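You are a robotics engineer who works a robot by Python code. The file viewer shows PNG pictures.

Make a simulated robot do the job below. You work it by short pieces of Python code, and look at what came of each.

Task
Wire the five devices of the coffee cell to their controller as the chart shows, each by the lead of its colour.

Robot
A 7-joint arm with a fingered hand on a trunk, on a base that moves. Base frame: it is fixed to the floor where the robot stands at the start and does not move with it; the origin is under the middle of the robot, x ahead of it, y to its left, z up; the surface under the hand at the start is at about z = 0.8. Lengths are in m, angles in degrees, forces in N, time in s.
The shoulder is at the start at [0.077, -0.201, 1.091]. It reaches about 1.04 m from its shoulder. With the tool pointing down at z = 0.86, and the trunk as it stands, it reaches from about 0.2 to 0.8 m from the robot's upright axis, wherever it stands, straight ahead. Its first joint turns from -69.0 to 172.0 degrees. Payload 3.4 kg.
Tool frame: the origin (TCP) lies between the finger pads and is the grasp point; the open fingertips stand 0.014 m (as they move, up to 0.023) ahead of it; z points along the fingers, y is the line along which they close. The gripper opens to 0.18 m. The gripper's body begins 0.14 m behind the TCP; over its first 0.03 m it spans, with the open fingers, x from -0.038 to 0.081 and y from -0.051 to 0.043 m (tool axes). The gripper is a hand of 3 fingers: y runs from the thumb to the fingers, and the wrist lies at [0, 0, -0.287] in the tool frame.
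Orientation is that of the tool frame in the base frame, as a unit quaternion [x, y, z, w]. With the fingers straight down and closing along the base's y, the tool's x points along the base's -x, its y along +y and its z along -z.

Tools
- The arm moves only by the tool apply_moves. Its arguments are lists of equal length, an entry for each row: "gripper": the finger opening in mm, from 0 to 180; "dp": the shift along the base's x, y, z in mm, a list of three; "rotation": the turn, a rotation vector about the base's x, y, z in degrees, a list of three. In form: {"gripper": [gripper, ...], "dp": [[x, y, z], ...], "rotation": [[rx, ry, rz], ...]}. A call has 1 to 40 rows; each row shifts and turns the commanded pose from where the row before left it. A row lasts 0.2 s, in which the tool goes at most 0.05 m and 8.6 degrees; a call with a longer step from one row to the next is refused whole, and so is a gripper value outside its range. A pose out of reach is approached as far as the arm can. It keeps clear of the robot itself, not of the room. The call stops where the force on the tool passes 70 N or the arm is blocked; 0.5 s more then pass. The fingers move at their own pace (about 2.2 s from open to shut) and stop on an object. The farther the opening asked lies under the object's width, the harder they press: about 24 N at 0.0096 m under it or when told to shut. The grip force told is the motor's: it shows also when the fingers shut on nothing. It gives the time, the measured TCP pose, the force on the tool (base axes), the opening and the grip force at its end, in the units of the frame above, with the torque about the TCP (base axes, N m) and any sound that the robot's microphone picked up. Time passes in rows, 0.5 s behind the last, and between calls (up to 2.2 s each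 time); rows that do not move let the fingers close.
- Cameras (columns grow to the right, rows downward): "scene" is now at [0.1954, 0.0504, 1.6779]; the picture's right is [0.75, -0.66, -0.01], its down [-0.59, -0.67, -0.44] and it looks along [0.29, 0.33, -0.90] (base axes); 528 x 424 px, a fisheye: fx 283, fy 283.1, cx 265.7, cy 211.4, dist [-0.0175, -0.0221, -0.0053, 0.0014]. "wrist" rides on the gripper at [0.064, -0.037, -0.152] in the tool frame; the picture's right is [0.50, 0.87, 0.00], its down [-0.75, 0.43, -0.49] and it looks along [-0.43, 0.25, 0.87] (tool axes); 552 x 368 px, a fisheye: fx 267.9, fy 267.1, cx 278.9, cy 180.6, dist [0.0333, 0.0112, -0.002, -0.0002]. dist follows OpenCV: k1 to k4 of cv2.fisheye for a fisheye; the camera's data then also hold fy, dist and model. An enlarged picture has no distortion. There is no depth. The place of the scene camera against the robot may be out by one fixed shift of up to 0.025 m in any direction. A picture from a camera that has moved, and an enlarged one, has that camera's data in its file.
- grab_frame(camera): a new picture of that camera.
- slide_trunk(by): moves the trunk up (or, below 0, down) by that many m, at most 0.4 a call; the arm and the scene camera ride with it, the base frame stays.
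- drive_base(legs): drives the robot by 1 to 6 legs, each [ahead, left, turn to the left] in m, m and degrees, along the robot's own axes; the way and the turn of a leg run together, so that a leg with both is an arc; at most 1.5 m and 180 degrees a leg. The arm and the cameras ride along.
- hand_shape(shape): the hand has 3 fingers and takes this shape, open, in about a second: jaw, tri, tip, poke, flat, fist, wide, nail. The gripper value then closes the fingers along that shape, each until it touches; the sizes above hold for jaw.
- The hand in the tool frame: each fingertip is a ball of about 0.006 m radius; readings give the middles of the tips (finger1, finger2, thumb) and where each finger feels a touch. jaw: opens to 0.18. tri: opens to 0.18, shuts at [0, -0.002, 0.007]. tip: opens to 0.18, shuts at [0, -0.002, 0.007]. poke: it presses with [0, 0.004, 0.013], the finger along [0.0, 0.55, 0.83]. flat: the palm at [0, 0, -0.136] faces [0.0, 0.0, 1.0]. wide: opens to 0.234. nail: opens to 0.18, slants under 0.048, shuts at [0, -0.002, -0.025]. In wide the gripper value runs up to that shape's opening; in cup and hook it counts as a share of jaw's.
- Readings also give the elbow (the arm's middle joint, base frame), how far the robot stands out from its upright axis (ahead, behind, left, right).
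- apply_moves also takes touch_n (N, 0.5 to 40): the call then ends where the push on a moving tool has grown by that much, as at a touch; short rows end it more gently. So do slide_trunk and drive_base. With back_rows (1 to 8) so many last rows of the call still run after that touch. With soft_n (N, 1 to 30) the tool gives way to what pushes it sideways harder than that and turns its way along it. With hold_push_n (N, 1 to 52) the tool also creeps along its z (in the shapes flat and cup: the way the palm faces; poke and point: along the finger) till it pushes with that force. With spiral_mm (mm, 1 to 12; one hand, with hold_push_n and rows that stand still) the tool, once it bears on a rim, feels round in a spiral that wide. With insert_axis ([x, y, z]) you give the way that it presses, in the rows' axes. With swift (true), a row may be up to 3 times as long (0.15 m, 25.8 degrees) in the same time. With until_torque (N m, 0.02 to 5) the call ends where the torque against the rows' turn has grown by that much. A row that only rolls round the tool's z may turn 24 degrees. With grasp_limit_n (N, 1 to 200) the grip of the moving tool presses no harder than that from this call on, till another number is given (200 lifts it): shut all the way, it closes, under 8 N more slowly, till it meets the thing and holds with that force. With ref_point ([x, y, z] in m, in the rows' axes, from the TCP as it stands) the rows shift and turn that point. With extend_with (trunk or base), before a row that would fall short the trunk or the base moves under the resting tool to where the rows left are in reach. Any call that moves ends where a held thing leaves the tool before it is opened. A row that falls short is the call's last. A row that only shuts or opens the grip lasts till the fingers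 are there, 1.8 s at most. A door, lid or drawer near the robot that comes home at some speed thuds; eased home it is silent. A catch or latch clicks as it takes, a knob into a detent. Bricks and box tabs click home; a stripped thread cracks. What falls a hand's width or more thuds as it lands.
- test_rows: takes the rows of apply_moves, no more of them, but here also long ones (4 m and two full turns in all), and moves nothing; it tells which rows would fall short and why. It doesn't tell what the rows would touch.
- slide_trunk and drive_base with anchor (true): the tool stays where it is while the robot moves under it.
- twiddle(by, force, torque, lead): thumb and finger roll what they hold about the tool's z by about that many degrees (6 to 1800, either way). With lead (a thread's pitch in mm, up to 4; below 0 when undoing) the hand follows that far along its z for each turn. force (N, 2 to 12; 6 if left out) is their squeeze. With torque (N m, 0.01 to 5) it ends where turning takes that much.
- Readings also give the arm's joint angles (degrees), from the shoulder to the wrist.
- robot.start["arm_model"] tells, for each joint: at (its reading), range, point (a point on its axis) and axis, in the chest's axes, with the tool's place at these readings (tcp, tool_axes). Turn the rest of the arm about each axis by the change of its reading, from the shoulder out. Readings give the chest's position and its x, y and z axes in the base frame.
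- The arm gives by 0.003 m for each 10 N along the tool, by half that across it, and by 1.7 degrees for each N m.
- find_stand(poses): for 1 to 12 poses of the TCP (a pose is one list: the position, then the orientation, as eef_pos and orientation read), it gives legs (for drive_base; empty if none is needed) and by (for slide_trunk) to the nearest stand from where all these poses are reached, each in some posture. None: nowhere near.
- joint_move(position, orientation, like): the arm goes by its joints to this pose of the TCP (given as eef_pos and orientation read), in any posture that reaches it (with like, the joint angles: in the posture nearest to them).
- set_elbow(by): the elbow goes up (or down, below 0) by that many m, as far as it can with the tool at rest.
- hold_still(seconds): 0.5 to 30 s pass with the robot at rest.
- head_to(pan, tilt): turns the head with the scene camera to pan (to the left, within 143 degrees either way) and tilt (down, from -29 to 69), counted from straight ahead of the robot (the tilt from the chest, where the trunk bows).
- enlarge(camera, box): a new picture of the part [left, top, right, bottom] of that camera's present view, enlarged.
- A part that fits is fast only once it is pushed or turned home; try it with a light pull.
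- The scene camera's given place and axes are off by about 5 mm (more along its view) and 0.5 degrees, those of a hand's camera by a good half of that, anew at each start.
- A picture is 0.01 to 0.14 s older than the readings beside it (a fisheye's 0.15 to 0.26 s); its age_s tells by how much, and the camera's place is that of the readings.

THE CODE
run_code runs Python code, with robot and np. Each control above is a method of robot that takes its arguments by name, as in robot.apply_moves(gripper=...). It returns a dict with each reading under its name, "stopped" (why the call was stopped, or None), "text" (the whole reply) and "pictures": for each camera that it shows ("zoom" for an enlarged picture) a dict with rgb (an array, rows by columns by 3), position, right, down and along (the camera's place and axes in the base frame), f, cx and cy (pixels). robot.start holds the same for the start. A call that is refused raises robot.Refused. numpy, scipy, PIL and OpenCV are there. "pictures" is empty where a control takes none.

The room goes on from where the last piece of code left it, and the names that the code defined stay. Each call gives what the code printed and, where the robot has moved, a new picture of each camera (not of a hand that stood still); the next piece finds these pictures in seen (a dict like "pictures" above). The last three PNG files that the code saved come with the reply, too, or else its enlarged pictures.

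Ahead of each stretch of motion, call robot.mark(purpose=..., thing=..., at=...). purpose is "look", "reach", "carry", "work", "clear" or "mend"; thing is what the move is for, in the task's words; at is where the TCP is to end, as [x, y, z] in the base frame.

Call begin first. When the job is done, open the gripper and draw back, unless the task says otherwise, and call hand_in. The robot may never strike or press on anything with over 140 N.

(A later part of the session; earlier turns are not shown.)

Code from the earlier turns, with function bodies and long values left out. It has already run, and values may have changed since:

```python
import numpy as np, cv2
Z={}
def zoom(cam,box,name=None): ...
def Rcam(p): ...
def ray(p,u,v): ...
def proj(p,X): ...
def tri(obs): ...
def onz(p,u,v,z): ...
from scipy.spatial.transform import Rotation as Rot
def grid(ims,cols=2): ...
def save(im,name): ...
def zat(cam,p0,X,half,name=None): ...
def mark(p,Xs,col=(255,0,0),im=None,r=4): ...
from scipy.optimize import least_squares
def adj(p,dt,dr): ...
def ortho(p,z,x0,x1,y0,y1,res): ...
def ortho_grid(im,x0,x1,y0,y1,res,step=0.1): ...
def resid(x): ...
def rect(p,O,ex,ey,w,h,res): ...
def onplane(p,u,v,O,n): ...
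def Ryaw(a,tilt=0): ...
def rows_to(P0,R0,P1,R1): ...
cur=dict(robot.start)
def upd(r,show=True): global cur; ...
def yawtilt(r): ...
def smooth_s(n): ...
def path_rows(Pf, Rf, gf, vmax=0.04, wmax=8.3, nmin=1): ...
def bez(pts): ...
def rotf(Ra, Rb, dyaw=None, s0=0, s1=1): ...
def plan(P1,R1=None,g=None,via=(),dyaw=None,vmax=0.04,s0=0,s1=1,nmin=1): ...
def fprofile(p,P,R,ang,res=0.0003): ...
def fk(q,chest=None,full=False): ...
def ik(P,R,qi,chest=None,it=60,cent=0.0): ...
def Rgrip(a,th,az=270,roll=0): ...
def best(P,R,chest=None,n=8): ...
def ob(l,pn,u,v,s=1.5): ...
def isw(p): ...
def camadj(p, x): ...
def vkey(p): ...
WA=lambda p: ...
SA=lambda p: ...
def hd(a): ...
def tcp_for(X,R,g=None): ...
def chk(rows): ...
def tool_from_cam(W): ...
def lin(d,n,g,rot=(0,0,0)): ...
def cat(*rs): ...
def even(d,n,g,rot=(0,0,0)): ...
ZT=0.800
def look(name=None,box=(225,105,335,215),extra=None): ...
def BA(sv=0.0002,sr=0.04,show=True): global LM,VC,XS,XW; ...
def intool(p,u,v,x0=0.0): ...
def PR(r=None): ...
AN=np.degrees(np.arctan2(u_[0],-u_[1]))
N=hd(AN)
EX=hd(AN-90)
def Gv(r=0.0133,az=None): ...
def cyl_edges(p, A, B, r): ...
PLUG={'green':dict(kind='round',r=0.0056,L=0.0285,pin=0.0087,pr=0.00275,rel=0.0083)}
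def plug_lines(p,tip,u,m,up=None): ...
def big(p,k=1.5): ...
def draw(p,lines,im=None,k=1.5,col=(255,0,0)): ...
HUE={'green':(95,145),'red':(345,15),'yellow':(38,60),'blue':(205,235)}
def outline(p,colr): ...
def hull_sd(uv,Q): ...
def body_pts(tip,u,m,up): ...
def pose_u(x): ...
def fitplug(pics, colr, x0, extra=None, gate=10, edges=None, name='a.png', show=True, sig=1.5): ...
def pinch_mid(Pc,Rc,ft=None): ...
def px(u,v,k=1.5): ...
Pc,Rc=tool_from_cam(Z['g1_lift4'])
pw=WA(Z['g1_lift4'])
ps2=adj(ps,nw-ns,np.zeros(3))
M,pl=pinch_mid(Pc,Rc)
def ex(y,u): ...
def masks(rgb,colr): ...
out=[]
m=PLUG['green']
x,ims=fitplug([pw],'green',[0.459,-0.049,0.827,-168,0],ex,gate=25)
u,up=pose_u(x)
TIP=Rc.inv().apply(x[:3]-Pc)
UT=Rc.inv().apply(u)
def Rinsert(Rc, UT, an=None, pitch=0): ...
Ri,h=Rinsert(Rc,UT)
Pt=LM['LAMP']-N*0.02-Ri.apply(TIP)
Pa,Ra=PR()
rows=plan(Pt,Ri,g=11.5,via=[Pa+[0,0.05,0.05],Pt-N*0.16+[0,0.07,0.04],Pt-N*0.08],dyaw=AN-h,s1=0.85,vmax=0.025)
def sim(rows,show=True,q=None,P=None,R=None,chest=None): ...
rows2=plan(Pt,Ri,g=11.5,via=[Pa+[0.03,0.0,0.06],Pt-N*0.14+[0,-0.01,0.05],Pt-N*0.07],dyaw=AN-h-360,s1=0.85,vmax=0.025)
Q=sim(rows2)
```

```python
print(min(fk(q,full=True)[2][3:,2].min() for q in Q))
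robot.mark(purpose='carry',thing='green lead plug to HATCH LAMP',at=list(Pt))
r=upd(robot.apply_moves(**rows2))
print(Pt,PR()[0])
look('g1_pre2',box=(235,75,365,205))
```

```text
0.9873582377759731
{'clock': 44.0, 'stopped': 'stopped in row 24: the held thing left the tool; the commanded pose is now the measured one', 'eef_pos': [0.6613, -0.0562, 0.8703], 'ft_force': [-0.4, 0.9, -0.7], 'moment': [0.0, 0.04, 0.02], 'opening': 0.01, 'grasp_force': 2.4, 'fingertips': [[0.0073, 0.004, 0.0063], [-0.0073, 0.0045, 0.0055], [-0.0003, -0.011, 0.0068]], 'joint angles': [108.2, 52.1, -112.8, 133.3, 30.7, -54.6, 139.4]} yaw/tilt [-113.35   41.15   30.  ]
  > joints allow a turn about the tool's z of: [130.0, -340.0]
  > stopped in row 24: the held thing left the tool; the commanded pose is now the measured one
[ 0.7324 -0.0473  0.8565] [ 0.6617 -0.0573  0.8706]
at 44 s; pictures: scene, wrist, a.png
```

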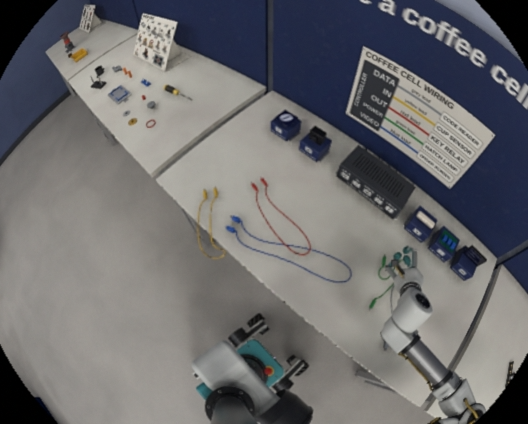

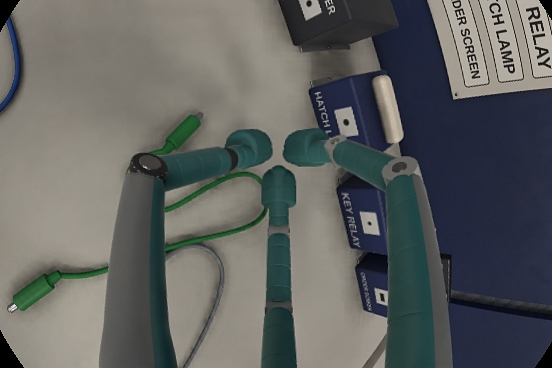

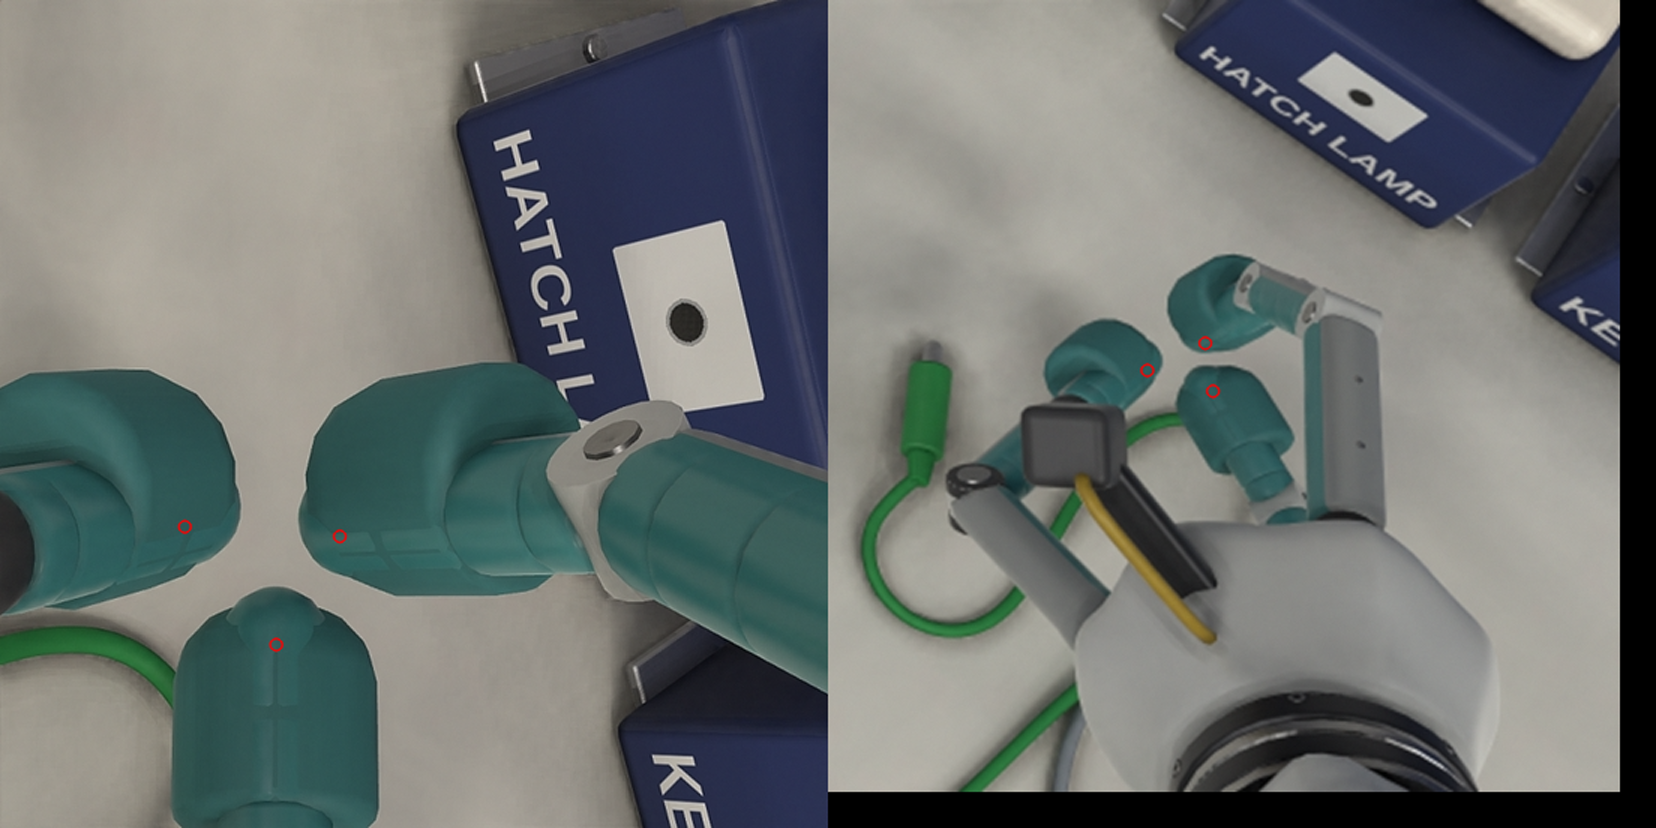

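```python
def plate_edges(p,X,w=0.030,h=0.022,frac=0.8):
    # sub-pixel points on the white plate's four edges, near the guess X
    g=p['rgb'].astype(np.float32).min(2);up=np.array([0,0,1.]);H,W=g.shape
    fg=cv2.dilate(masks(p['rgb'],'green')[1].astype(np.uint8),np.ones((9,9),np.uint8))
    im=rect(dict(p,rgb=g),X,EX,up,0.07,0.05,0.00025);bw=(im>0.5*(np.percentile(im,92)+np.percentile(im,30))).astype(np.uint8)
    bw=cv2.morphologyEx(bw,cv2.MORPH_OPEN,np.ones((11,11),np.uint8))
    n,lab,stt,cen=cv2.connectedComponentsWithStats(bw)
    k=min(range(1,n),key=lambda i:np.hypot(*(cen[i]-[140,100]))+(1000 if stt[i,4]<2500 else 0))
    return lab==k,im
def socket_pts(p,X,w=0.030,h=0.0225,rng_=0.002):
    g=cv2.GaussianBlur(p['rgb'].astype(np.float32).min(2),(0,0),0.6);up=np.array([0,0,1.]);out=[]
    from scipy.ndimage import map_coordinates as mc
    for k,(nv,tv,hw,hl) in enumerate(((EX,up,w/2,h/2),(-EX,up,w/2,h/2),(up,EX,h/2,w/2),(-up,EX,h/2,w/2))):
        for t in np.linspace(-0.85,0.85,15):
            s=np.linspace(-rng_,rng_,61);P=X+tv*hl*t+nv*(hw+s)[:,None];uv=proj(p,P)
            if uv.min()<1 or uv[:,0].max()>g.shape[1]-2 or uv[:,1].max()>g.shape[0]-2: continue
            v=mc(g,[uv[:,1],uv[:,0]],order=1);hi,lo=v[:8].mean(),v[-8:].mean()
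            if hi<lo+70 or hi<130 or v[:8].std()>12: continue
            rgbo=p['rgb'][int(uv[-4,1]),int(uv[-4,0])].astype(int)
            if rgbo[1]>rgbo[0]+22 and rgbo[1]>=rgbo[2]-8: continue
            th=(hi+lo)/2;i=np.argmax(v<th)
            if i==0: continue
            f=(v[i-1]-th)/(v[i-1]-v[i]);out.append((k,*(uv[i-1]+(uv[i]-uv[i-1])*f)))
    return np.array(out)
PW,PH=0.030,0.0225
def plate_res(p,pts,X,w,h):
    up=np.array([0,0,1.]);o=[]
    for k,u,v in pts:
        Y=onplane(p,u,v,X,N)-X;o.append([Y@EX-w/2,-Y@EX-w/2,Y[2]-h/2,-Y[2]-h/2][int(k)])
    return np.array(o)
def fit_socket(p,X0,size=False,sn=0.0015,show=True):
    X=np.array(X0,float);w,h=PW,PH
    for rg in (0.004,0.0015):
        pts=socket_pts(p,X,w,h,rg)
        if size: s=least_squares(lambda y:np.r_[plate_res(p,pts,y[:3],y[3],y[4])/0.0001,(y[:3]-X0)@N/0.0001],np.r_[X,w,h],x_scale=0.001,loss='soft_l1');X,w,h=s.x[:3],s.x[3],s.x[4]
        else: s=least_squares(lambda y:np.r_[plate_res(p,pts,y,w,h)/0.0001,(y-X0)@N/sn],X,x_scale=0.001,loss='soft_l1');X=s.x
    if show: print('socket',X,'n',round(X@N,4),'w,h',round(w*1000,2),round(h*1000,2),'pts',np.bincount(pts[:,0].astype(int),minlength=4),'rms mm',round(np.std(s.fun[:-1])*0.1,3))
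    return X,pts
D0=0.779
def onD(X): return X+N*(D0-X@N)
W5=seen['wrist']
zat('wrist',WA(W5),LM['LAMP'],28,'lamp_w5');zat('wrist',WA(W5),LM['KEY'],26,'key_w5');zat('wrist',WA(W5),LM['ORDER'],22,'order_w5')
LM['POWER']=LM['OUT']+EX*0.0495
zat('wrist',WA(W5),LM['POWER'],26,'power_w5');zoom('wrist',[150,95,220,165],'gp_w5')
for n,k in (('lamp_w2','LAMP'),('key_w2','KEY'),('order_w2','ORDER'),('dev_r_w','KEY'),('dev_r_w','LAMP'),('ctrl_w','IN'),('ctrl_w','VIDEO'),('lamp_w5','LAMP'),('key_w5','KEY'),('order_w5','ORDER'),('power_w5','POWER')):
    print(n,k,end=' ')
    try: fit_socket(WA(Z[n]),onD(LM[k]),size=True)
    except Exception as e: print('fail',e)
save(grid([Z[n]['rgb'] for n in ('lamp_w5','power_w5','gp_w5')],3),'a.png')
```

```text
lamp_w2 LAMP socket [ 0.7873 -0.0426  0.8429] n 0.779 w,h 29.82 21.92 pts [15 15 15 15] rms mm 0.011
key_w2 KEY socket [ 0.7992 -0.1604  0.8428] n 0.779 w,h 29.79 21.9 pts [15 15 15 15] rms mm 0.015
order_w2 ORDER socket [ 0.8111 -0.2781  0.8427] n 0.779 w,h 29.76 21.89 pts [15 15 15 15] rms mm 0.016
dev_r_w KEY socket [ 0.7993 -0.1608  0.8433] n 0.779 w,h 29.82 22.0 pts [15 15 15 15] rms mm 0.034
dev_r_w LAMP socket [ 0.7873 -0.0429  0.8428] n 0.779 w,h 29.91 22.04 pts [15 15 15 15] rms mm 0.032
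ctrl_w IN socket [0.7593 0.234  0.8416] n 0.779 w,h 30.16 22.07 pts [15 15 15 15] rms mm 0.037
ctrl_w VIDEO socket [0.7643 0.1844 0.8418] n 0.779 w,h 30.14 22.05 pts [15 15 15 15] rms mm 0.038
lamp_w5 LAMP socket [ 0.787  -0.0393  0.8435] n 0.779 w,h 29.77 21.93 pts [11 15 15 14] rms mm 0.084
key_w5 KEY socket [ 1.224  -4.3571  0.8452] n 0.779 w,h 30.0 21.57 pts [ 0  0 13 13] rms mm 0.099
order_w5 ORDER socket [-0.0868  8.594   0.8433] n 0.779 w,h 30.0 22.42 pts [0 0 9 0] rms mm 0.487
power_w5 POWER socket [ 0.792  -0.0887  0.8417] n 0.779 w,h -329.13 22.36 pts [15  0  7 13] rms mm 0.075
at 44 s; pictures: a.png
```

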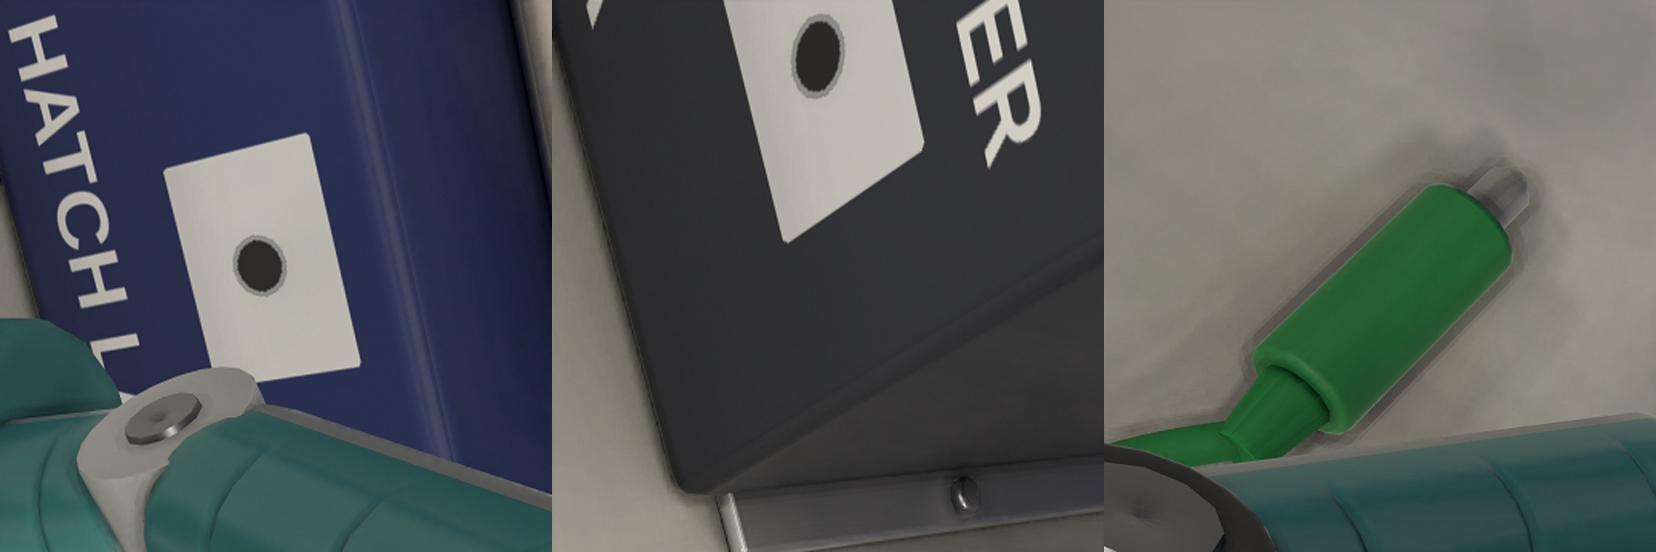

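```python
PW,PH=0.02985,0.02192
for k in ('DATA','IN','VIDEO','OUT','POWER','LAMP','KEY','ORDER'): LM[k]=onD(LM[k]);LM[k][2]=0.8423
LM['LAMP'][:2]=[0.7873,-0.0427];LM['KEY'][:2]=[0.7992,-0.1606];LM['ORDER'][:2]=[0.8111,-0.2781]
SKT={k:LM[k].copy() for k in ('DATA','IN','VIDEO','OUT','POWER','LAMP','KEY','ORDER')}
for k,j in (('DATA',-2),('IN',-1),('VIDEO',0),('OUT',1),('POWER',2)): SKT[k]=np.array([0.7643,0.1844,0.8423])+EX*0.0497*j
def fit_table(pics,colr,tip_px=None,end_px=None,x0=None,k=1.0,gate=14,show=True,edges=None):
    m=PLUG[colr];p=pics[0];z=ZT+(m['r'] if m['kind']=='round' else m['h']/2)
    if x0 is None:
        t_=onz(p,*px(*tip_px,k),z);e_=onz(p,*px(*end_px,k),z);a=np.degrees(np.arctan2(*(t_-e_)[1::-1]));x0=np.r_[t_,a,0]
    x,ims=fitplug(pics,colr,x0,lambda y,u:[(y[2]-z)/0.0003,y[4]/0.1],gate=gate,show=show,edges=edges)
    return x,ims
def pinch_of(x,colr,back=0.0055):
    m=PLUG[colr];return x[:3]-hd(x[3])*(m['pin']+m['L']-back)
x,ims=fit_table([WA(Z['gp_w5'])],'green',(1512-1104,183),(1238-1104,448))
AZ=270;G=Gv();pin=pinch_of(x,'green');a=x[3]
Rg=Rgrip(a,54,AZ);Pa,Ra=PR();Pt=tcp_for(pin+[0,0,0.016],Rg)
def roll_rows(Ra,Rb,way,Pa,Pb,g):
    # rows that only roll about the tool's z; way = rough roll angle
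    z=Ra.apply([0,0,1]);best_=min(np.arange(way-60,way+60,0.25),key=lambda t:((Rot.from_rotvec(z*np.radians(t))*Ra).inv()*Rb).magnitude())
    return best_,z
t,z=roll_rows(Ra,Rg,-250,Pa,Pt,24);print(t)
n=13;s=np.diff(smooth_s(n));Pm=np.array([0.63,-0.02,0.875])
r1=dict(gripper=[24]*n,dp=[list((Pm-Pa)*1000*k) for k in s],rotation=[list(z*t*k) for k in s]);print(abs(t)*s.max())
Rm=Rot.from_rotvec(z*np.radians(t))*Ra
r2=path_rows(bez([Pm,Pt+[0,0,0.025],Pt]),rotf(Rm,Rg,None,0,0.85),lambda s:24,0.02)
rows=cat(r1,r2);chk(rows);sim(rows);save(ims[0],'a.png')
```

```text
fit [ 0.6517 -0.0071  0.8064 31.9566 -0.0132] sd [0.0003 0.0001 0.0006 0.2454 0.1012] n [504] extra [ 1.9 -0.1]
-244.25
24.425000000000008
17 rows: every row is in reach
err 0.0 max step [ 7.  4.  4.  1.  6.  2. 21.] 
 min [ 108.   38. -143.  133.    8.  -54.  -86.] 
 max [ 134.   52. -112.  136.   31.  -45.  133.] 
 end [ 111.   51. -129.  134.    8.  -46.  -86.]
at 44 s; pictures: scene, wrist, a.png
```

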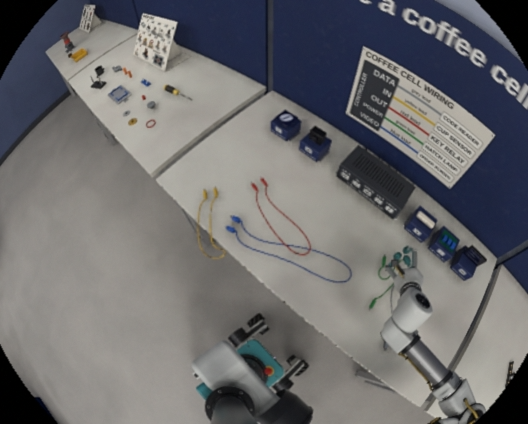

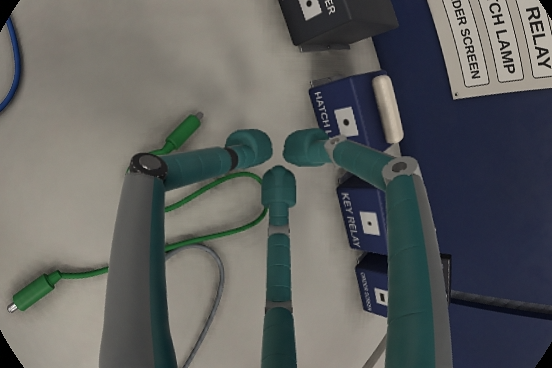

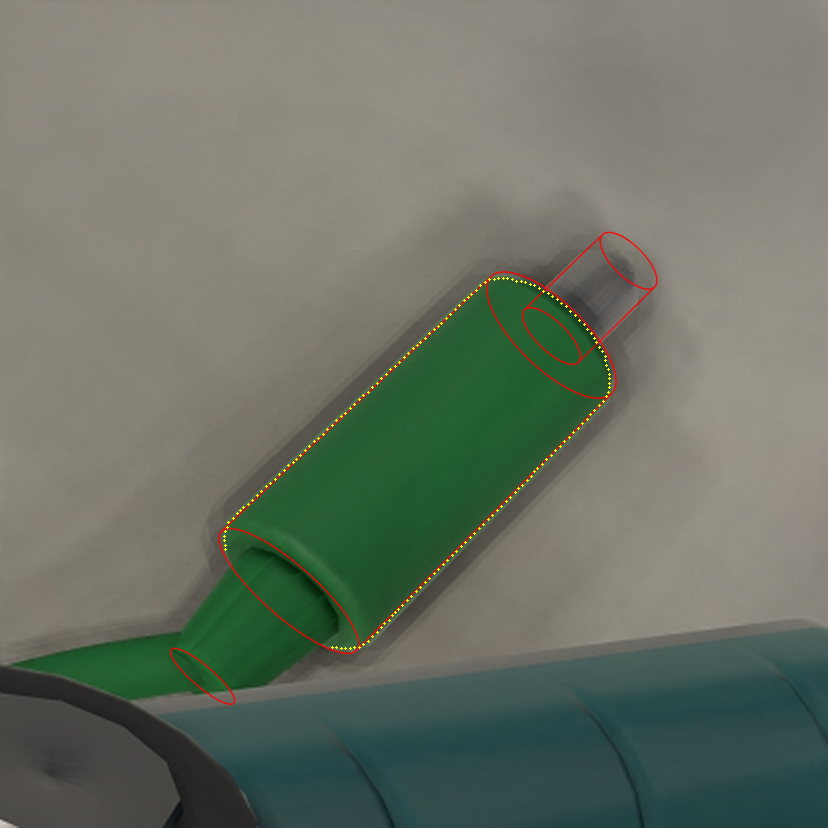

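```python
n=14;s=np.diff(smooth_s(n))
r1=dict(gripper=[24]*n,dp=[list((Pm-Pa)*1000*k) for k in s],rotation=[list(z*t*k) for k in s])
robot.mark(purpose='mend',thing='green lead plug, grip again after it fell',at=list(tcp_for(pin,Rg)))
r=upd(robot.apply_moves(**cat(r1,r2),grasp_limit_n=1))
print(PR()[0],Pt)
look('g1_hov5',box=(240,105,350,215))
```

```text
Traceback (most recent call last):
  File "code51", line 5, in <module>
    r=upd(robot.apply_moves(**cat(r1,r2),grasp_limit_n=1))
          ~~~~~~~~~~~~~~~~~^^^^^^^^^^^^^^^^^^^^^^^^^^^^^^
Refused: row 2 steps farther than a row can; nothing moved
at 44 s; pictures: scene, wrist
```

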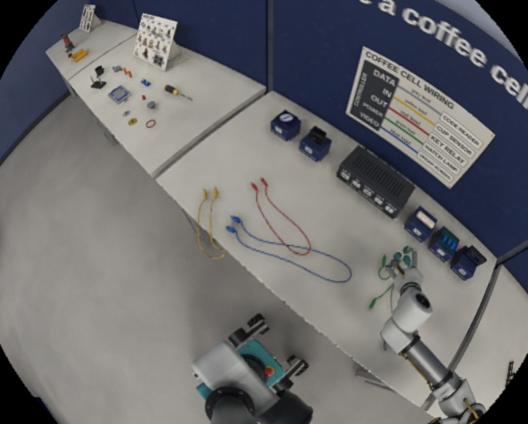

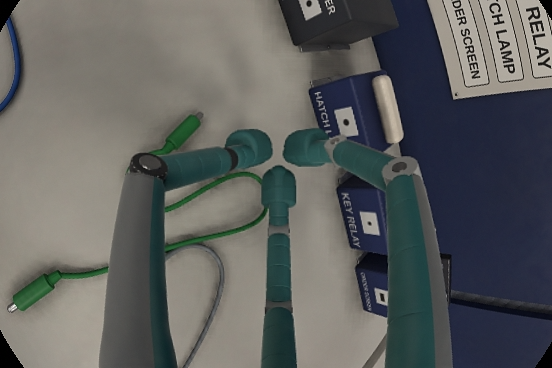

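```python
def rotf_roll(Ra,Rb,t,s0=0,s1=1):
    Rm=Ra*Rot.from_euler('z',t,degrees=True);res=(Rb*Rm.inv()).as_rotvec()
    def f(s):
        k=np.clip((s-s0)/(s1-s0),0,1);return Rot.from_rotvec(res*k)*Ra*Rot.from_euler('z',t*k,degrees=True)
    return f
rows=path_rows(bez([Pa,Pa+[-0.02,0.02,0.005],Pt+[0,0,0.035],Pt]),rotf_roll(Ra,Rg,t,0,0.9),lambda s:24,0.02)
if chk(rows):
    r=upd(robot.apply_moves(**rows,grasp_limit_n=1))
    print(PR()[0],Pt)
    look('g1_hov5',box=(240,105,350,215))
```

```text
33 rows: every row is in reach
{'clock': 51.2, 'stopped': None, 'eef_pos': [0.6221, -0.0229, 0.831], 'ft_force': [0.6, -0.2, -0.1], 'moment': [0.02, -0.02, 0.0], 'opening': 0.0253, 'grasp_force': 0.0, 'fingertips': [[0.0164, 0.0092, 0.0066], [-0.0157, 0.0088, 0.0069], [0.0001, -0.019, 0.0074]], 'joint angles': [108.3, 50.5, -126.1, 134.3, 8.6, -47.7, -88.4]} yaw/tilt [122.17  -0.03 -53.93]
  > joints allow a turn about the tool's z of: [360.0, -100.0]
[ 0.6226 -0.0233  0.8312] [ 0.6229 -0.0251  0.8323]
at 51 s; pictures: scene, wrist, a.png
```

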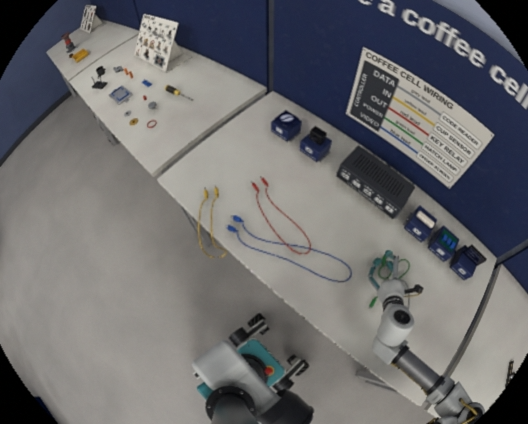

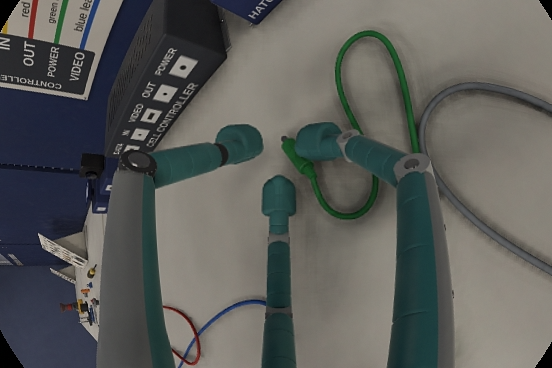

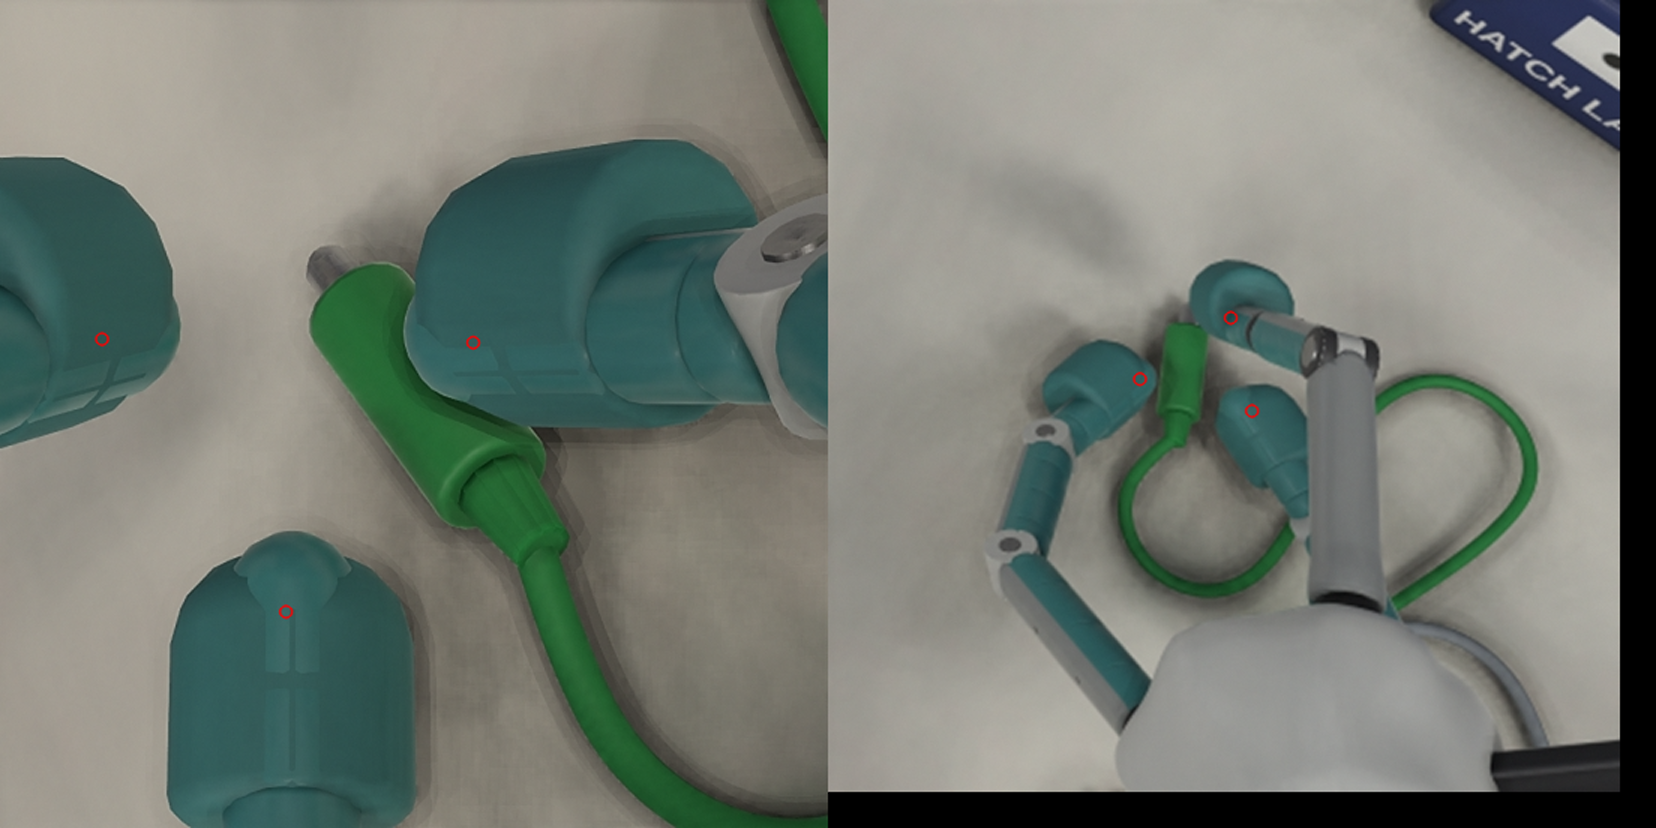

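```python
W_=WA(seen['wrist'])
p=zat('wrist',W_,SKT['POWER'],22,'power_w6');Xs,_=fit_socket(WA(p),SKT['POWER'],sn=0.003);print(SKT['POWER'])
x,ims=fit_table([WA(Z['g1_hov5'])],'green',x0=x,gate=25)
Pc,Rc=tool_from_cam(Z['g1_hov5']);pin=pinch_of(x,'green',0.0045);Rg=Rgrip(x[3],54,AZ)
d=tcp_for(pin,Rg)-Pc;rv=np.degrees((Rg*Rc.inv()).as_rotvec());print(d,rv)
rows=cat(even([d[0],d[1],-0.004],1,20,rv),even([0,0,-0.005],1,20),even([0,0,-0.01],5,20))
r=upd(robot.apply_moves(**rows,touch_n=2.5))
print(PR()[0],tcp_for(pin,Rg))
look('g1_down5')
```

```text
socket [0.7744 0.101  0.8398] n 0.7807 w,h 29.85 21.92 pts [3 0 5 5] rms mm 0.095
[0.7743 0.0855 0.8423]
fit [ 0.6549 -0.0095  0.8057 27.5998 -0.0029] sd [0.0002 0.0003 0.0003 0.3713 0.1   ] n [239] extra [-0.3 -0. ]
[ 0.0013 -0.0024 -0.0155] [ 0.0889 -0.2483 -4.6519]
{'clock': 53.2, 'stopped': "stopped in row 7: the force on the tool changed by as much as was asked; the commanded pose now lies on the row's line, as far along as the tool got", 'eef_pos': [0.6241, -0.0262, 0.8159], 'ft_force': [0.4, 0.2, 2.0], 'moment': [0.0, -0.03, 0.0], 'opening': 0.0209, 'grasp_force': 0.2, 'fingertips': [[0.0139, 0.0077, 0.0067], [-0.0141, 0.0079, 0.0069], [-0.0001, -0.0176, 0.0074]], 'joint angles': [104.7, 48.6, -125.2, 134.1, 5.6, -54.1, -84.0]} yaw/tilt [117.56  -0.15 -54.18]
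  > touch: [[0.0211, 0.0171, 0.007], [-0.0189, 0.0155, 0.0088], -]
  > joints allow a turn about the tool's z of: [360.0, -110.0]
  > stopped in row 7: the force on the tool changed by as much as was asked; the commanded pose now lies on the row's line, as far along as the tool got
[ 0.6248 -0.0273  0.8163] [ 0.6239 -0.0257  0.8157]
at 53 s; pictures: scene, wrist, a.png
```

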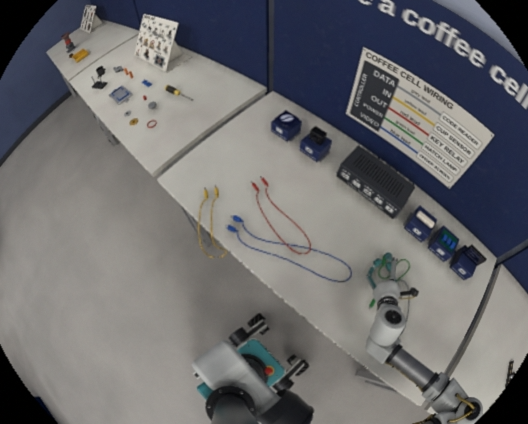

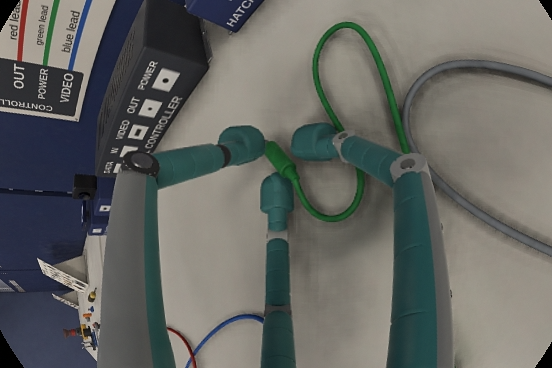

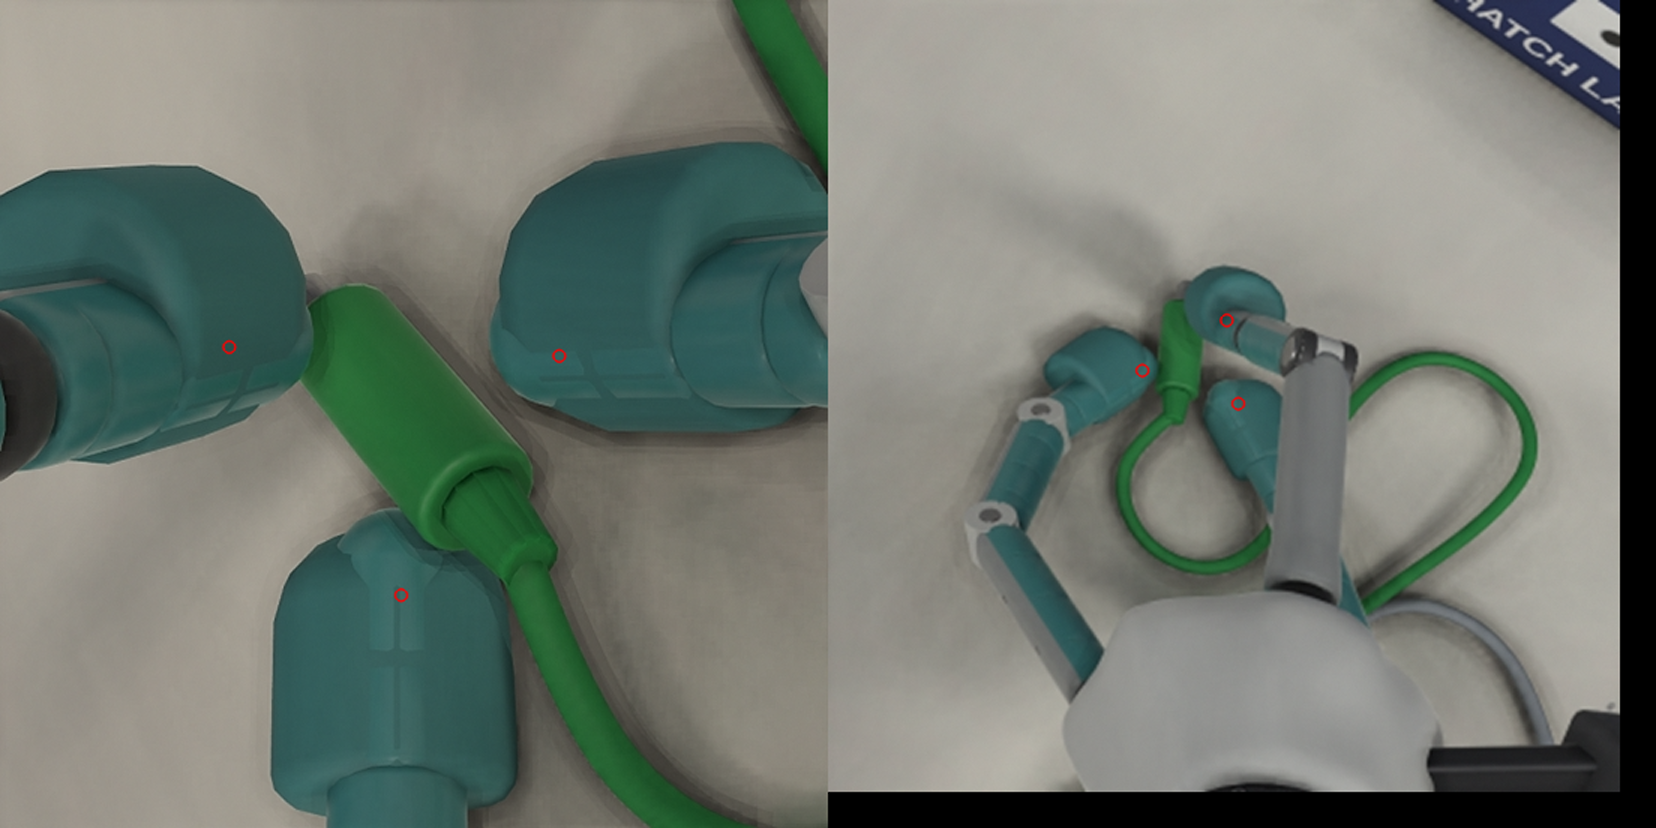

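```python
def find_plate(p,X):
    g=p['rgb'].astype(np.float32).min(2);res=0.00025;up=np.array([0,0,1.])
    im=rect(dict(p,rgb=g),X,EX,up,0.064,0.05,res)
    t=np.zeros((int(0.028/res),int(0.036/res)),np.float32)-0.6;t[12:-12,12:-12]=1
    r_=cv2.matchTemplate(np.clip(im,0,220).astype(np.float32),t-t.mean(),cv2.TM_CCORR);j,i=np.unravel_index(r_.argmax(),r_.shape)
    return X+EX*((i+t.shape[1]/2)*res-0.032)+up*(0.025-(j+t.shape[0]/2)*res)
def socket(name,key=None,half=26,sn=0.0015,X0=None):
    X0=SKT[name] if X0 is None else X0
    p=WA(zat('wrist',WA(robot.grab_frame(camera='wrist')['pictures']['wrist']),X0,half,key or 'sock'))
    X,pts=fit_socket(p,find_plate(p,X0),sn=sn)
    im=draw(p,[np.array([X+EX*PW/2*i+np.array([0,0,PH/2*j]) for i,j in((1,1),(1,-1),(-1,-1),(-1,1),(1,1))])])
    for k,u,v in pts: cv2.circle(im,(int((u+.5)*1.5),int((v+.5)*1.5)),2,(0,160,255),-1)
    return X,im,p
Xs,im_s,_=socket('POWER')
Pc,Rc=PR();rv=np.degrees((Rgrip(x[3],51,AZ)*Rgrip(x[3],54,AZ).inv()).as_rotvec())
lat=hd(x[3]+90)*0.0012
r=upd(robot.apply_moves(gripper=[16,16,10.5],dp=[list((lat+[0,0,-0.0013])*1000),[0,0,-0.8],[0,0,-0.2]],rotation=[list(rv/2),list(rv/2),[0,0,0]],grasp_limit_n=1))
print(PR()[0])
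look('g1_closed7');save(im_s,'b.png')
```

```text
socket [0.7754 0.0818 0.8406] n 0.7797 w,h 29.85 21.92 pts [15 15 15 15] rms mm 0.048
{'clock': 59.2, 'stopped': None, 'eef_pos': [0.6251, -0.0256, 0.8155], 'ft_force': [-1.8, 0.0, 0.9], 'moment': [0.03, -0.03, 0.0], 'opening': 0.0167, 'grasp_force': 0.7, 'fingertips': [[0.0119, 0.0052, 0.007], [-0.0107, 0.0042, 0.0079], [0.0001, -0.0152, 0.0073]], 'joint angles': [107.3, 47.3, -125.5, 134.3, 11.9, -54.0, -85.9]} yaw/tilt [117.41  -0.08 -50.98]
  > touch: [[0.0083, 0.0066, 0.0093], [-0.0073, 0.0056, 0.0095], -]
  > joints allow a turn about the tool's z of: [360.0, -100.0]
[ 0.6229 -0.0254  0.8152]
at 59 s; pictures: scene, wrist, a.png, b.png
```

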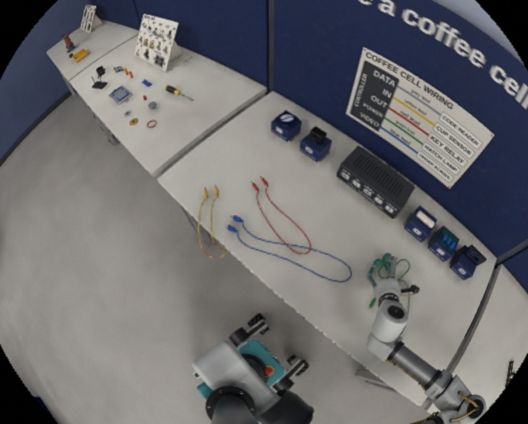

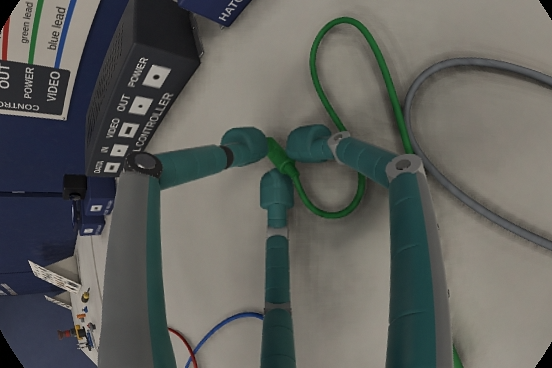

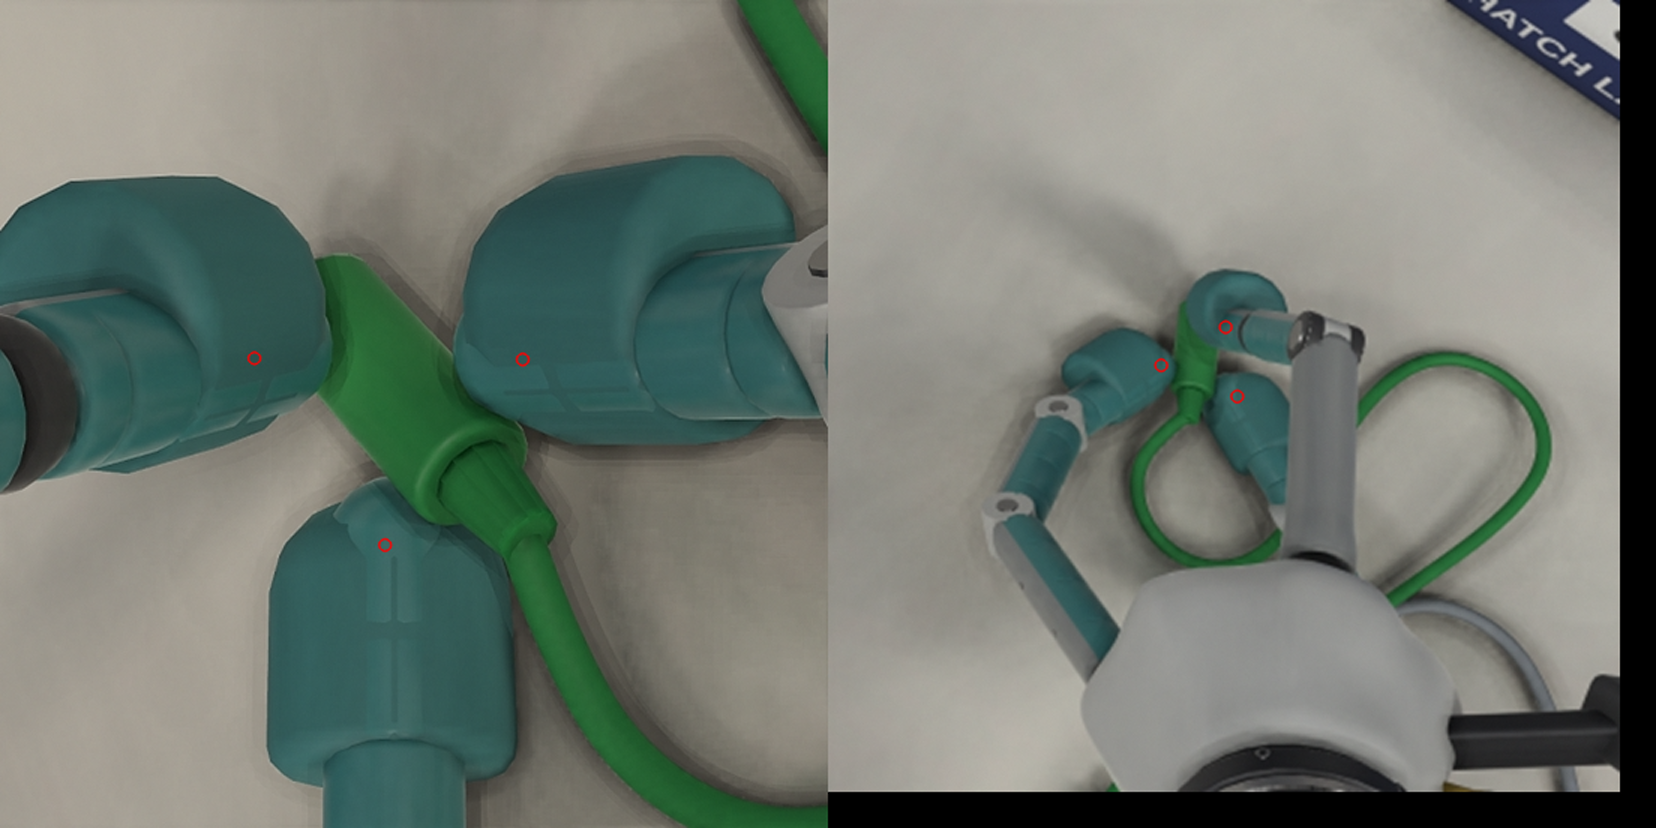

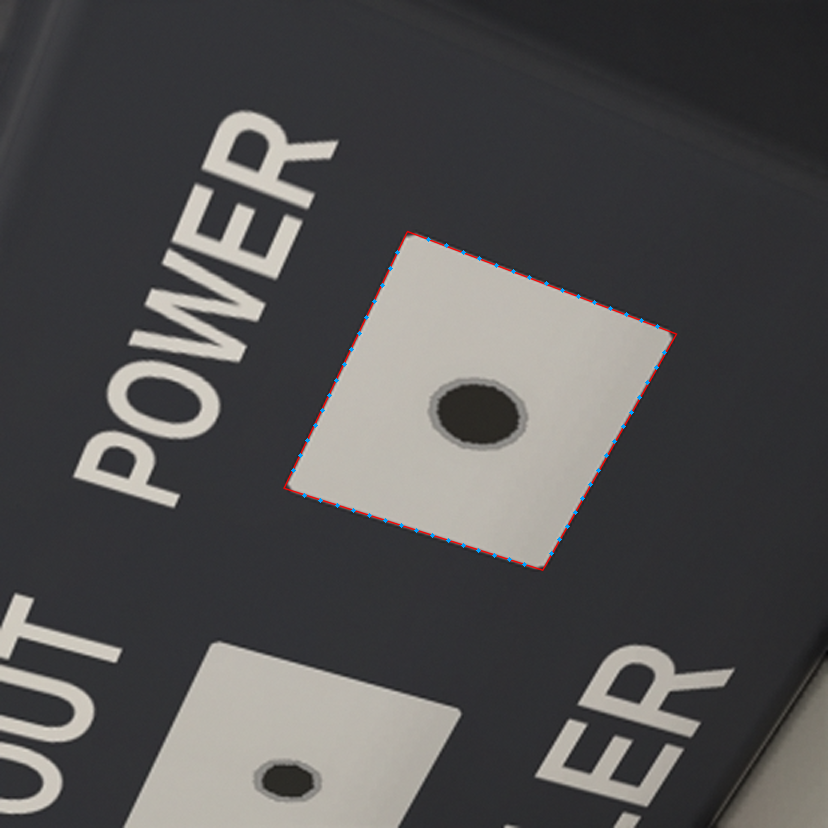

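```python
SKT['POWER']=np.array([0.7750,0.0828,0.8418])
def fit_held(name,colr,x0,pitch0=0,sp=3,z0=None,sz=0.001,lat0=0,slat=0.0008,gate=20,pics=None,show=True,dz0=None,edges=None):
    p=WA(Z[name]);Pc,Rc=tool_from_cam(Z[name]);M,pl=pinch_mid(Pc,Rc)
    pl=Rc.apply([1,0,0]) if AZ==270 else pl
    if AZ==270: M=M-pl*((M-Pc)@pl)
    def ex(y,u):
        d=M-y[:3];d=d-u*(d@u)
        return [(d@pl-lat0)/slat,(y[4]-pitch0)/sp,np.degrees(u@pl)/4]+([(y[2]-z0)/sz] if z0 else [])+([(d[2]-dz0)/0.0015] if dz0 is not None else [])
    x,ims=fitplug([p]+(pics or []),colr,x0,ex,gate=gate,show=show,edges=edges)
    u,up=pose_u(x);d=M-x[:3]
    if show: print(' TIP',Rc.inv().apply(x[:3]-Pc)*1000,'U',Rc.inv().apply(u),'pinch behind tip',round(-(d@u)*1000,1),'above axis',round((d-u*(d@u))[2]*1000,1),'lat',round((d-u*(d@u))@pl*1000,1))
    return x,ims,Rc.inv().apply(x[:3]-Pc),Rc.inv().apply(u)
x,ims,TIP,UT=fit_held('g1_closed7','green',x,0,0.3,0.8058,gate=30)
Pa,Ra=PR();Ri,h=Rinsert(Ra,UT)
Pt=SKT['POWER']-N*0.012-Ri.apply(TIP)
rows=plan(Pt,Ri,g=10.5,via=[Pa+[0,0,0.045],Pt-N*0.07+[0,0,0.005]],vmax=0.035,s1=0.8)
chk(rows);save(ims[0],'a.png')
```

```text
fit [ 0.6554 -0.0089  0.8056 27.0735 -0.0915] sd [0.0004 0.0005 0.0006 0.4682 0.316 ] n [165] extra [-0.1 -0.3  0.1 -0.2]
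 TIP [  0.3691 -15.4232  34.3872] U [ 0.008  -0.628   0.7782] pinch behind tip 33.6 above axis 1.3 lat -0.1
8 rows: every row is in reach
at 62 s; pictures: scene, wrist, a.png
```

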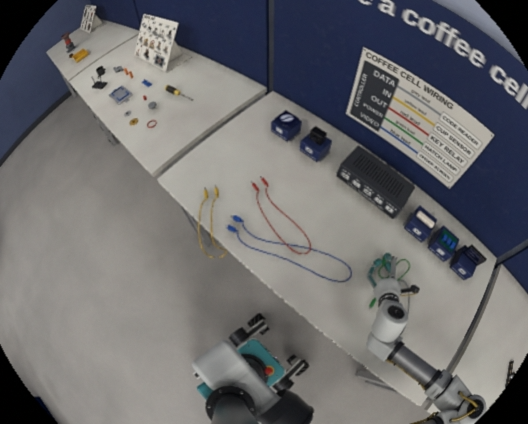

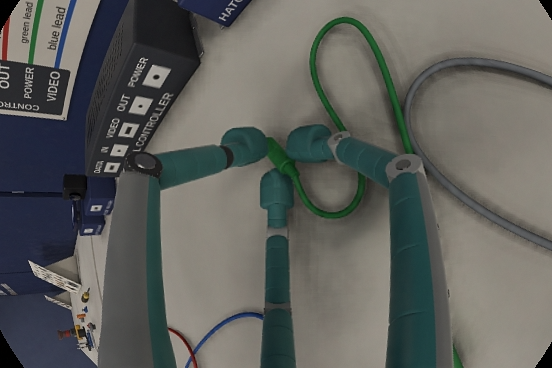

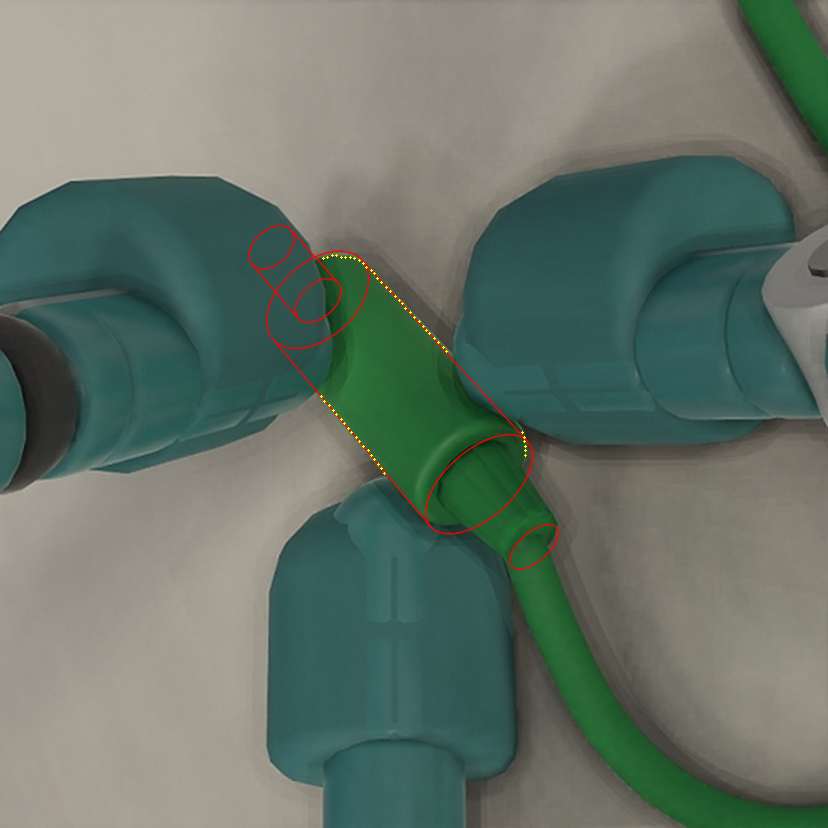

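```python
robot.mark(purpose='carry',thing='green lead plug to controller POWER',at=list(Pt+N*0.021))
r=upd(robot.apply_moves(**rows))
Z['pre']=zoom('wrist',[195,75,335,215]);Pc,Rc=tool_from_cam(Z['pre']);print(Pc,Pt)
def x_from(Pc,Rc,TIP,UT):
    u=Rc.apply(UT);return np.r_[Pc+Rc.apply(TIP),np.degrees(np.arctan2(u[1],u[0])),np.degrees(np.arcsin(u[2]))]
x0=x_from(Pc,Rc,TIP,UT)
save(draw(WA(Z['pre']),plug_lines(WA(Z['pre']),x0[:3],pose_u(x0)[0],PLUG['green'])),'a.png')
```

```text
{'clock': 63.6, 'stopped': None, 'eef_pos': [0.7269, 0.0771, 0.8491], 'ft_force': [-0.2, -0.3, -0.2], 'moment': [0.0, 0.0, 0.01], 'opening': 0.0167, 'grasp_force': 1.5, 'fingertips': [[0.012, 0.006, 0.0068], [-0.0117, 0.0065, 0.0069], [0.0001, -0.0152, 0.0073]], 'joint angles': [108.0, 18.4, -114.7, 112.7, 33.2, -73.7, -73.1]} yaw/tilt [ 95.98  -0.11 -51.1 ]
  > touch: [[0.0064, 0.0064, 0.0061], [-0.0063, 0.0063, 0.0076], -]
  > joints allow a turn about the tool's z of: [330.0, -130.0]
[0.7273 0.0776 0.8505] [0.7268 0.078  0.8514]
at 64 s; pictures: scene, wrist, a.png
```

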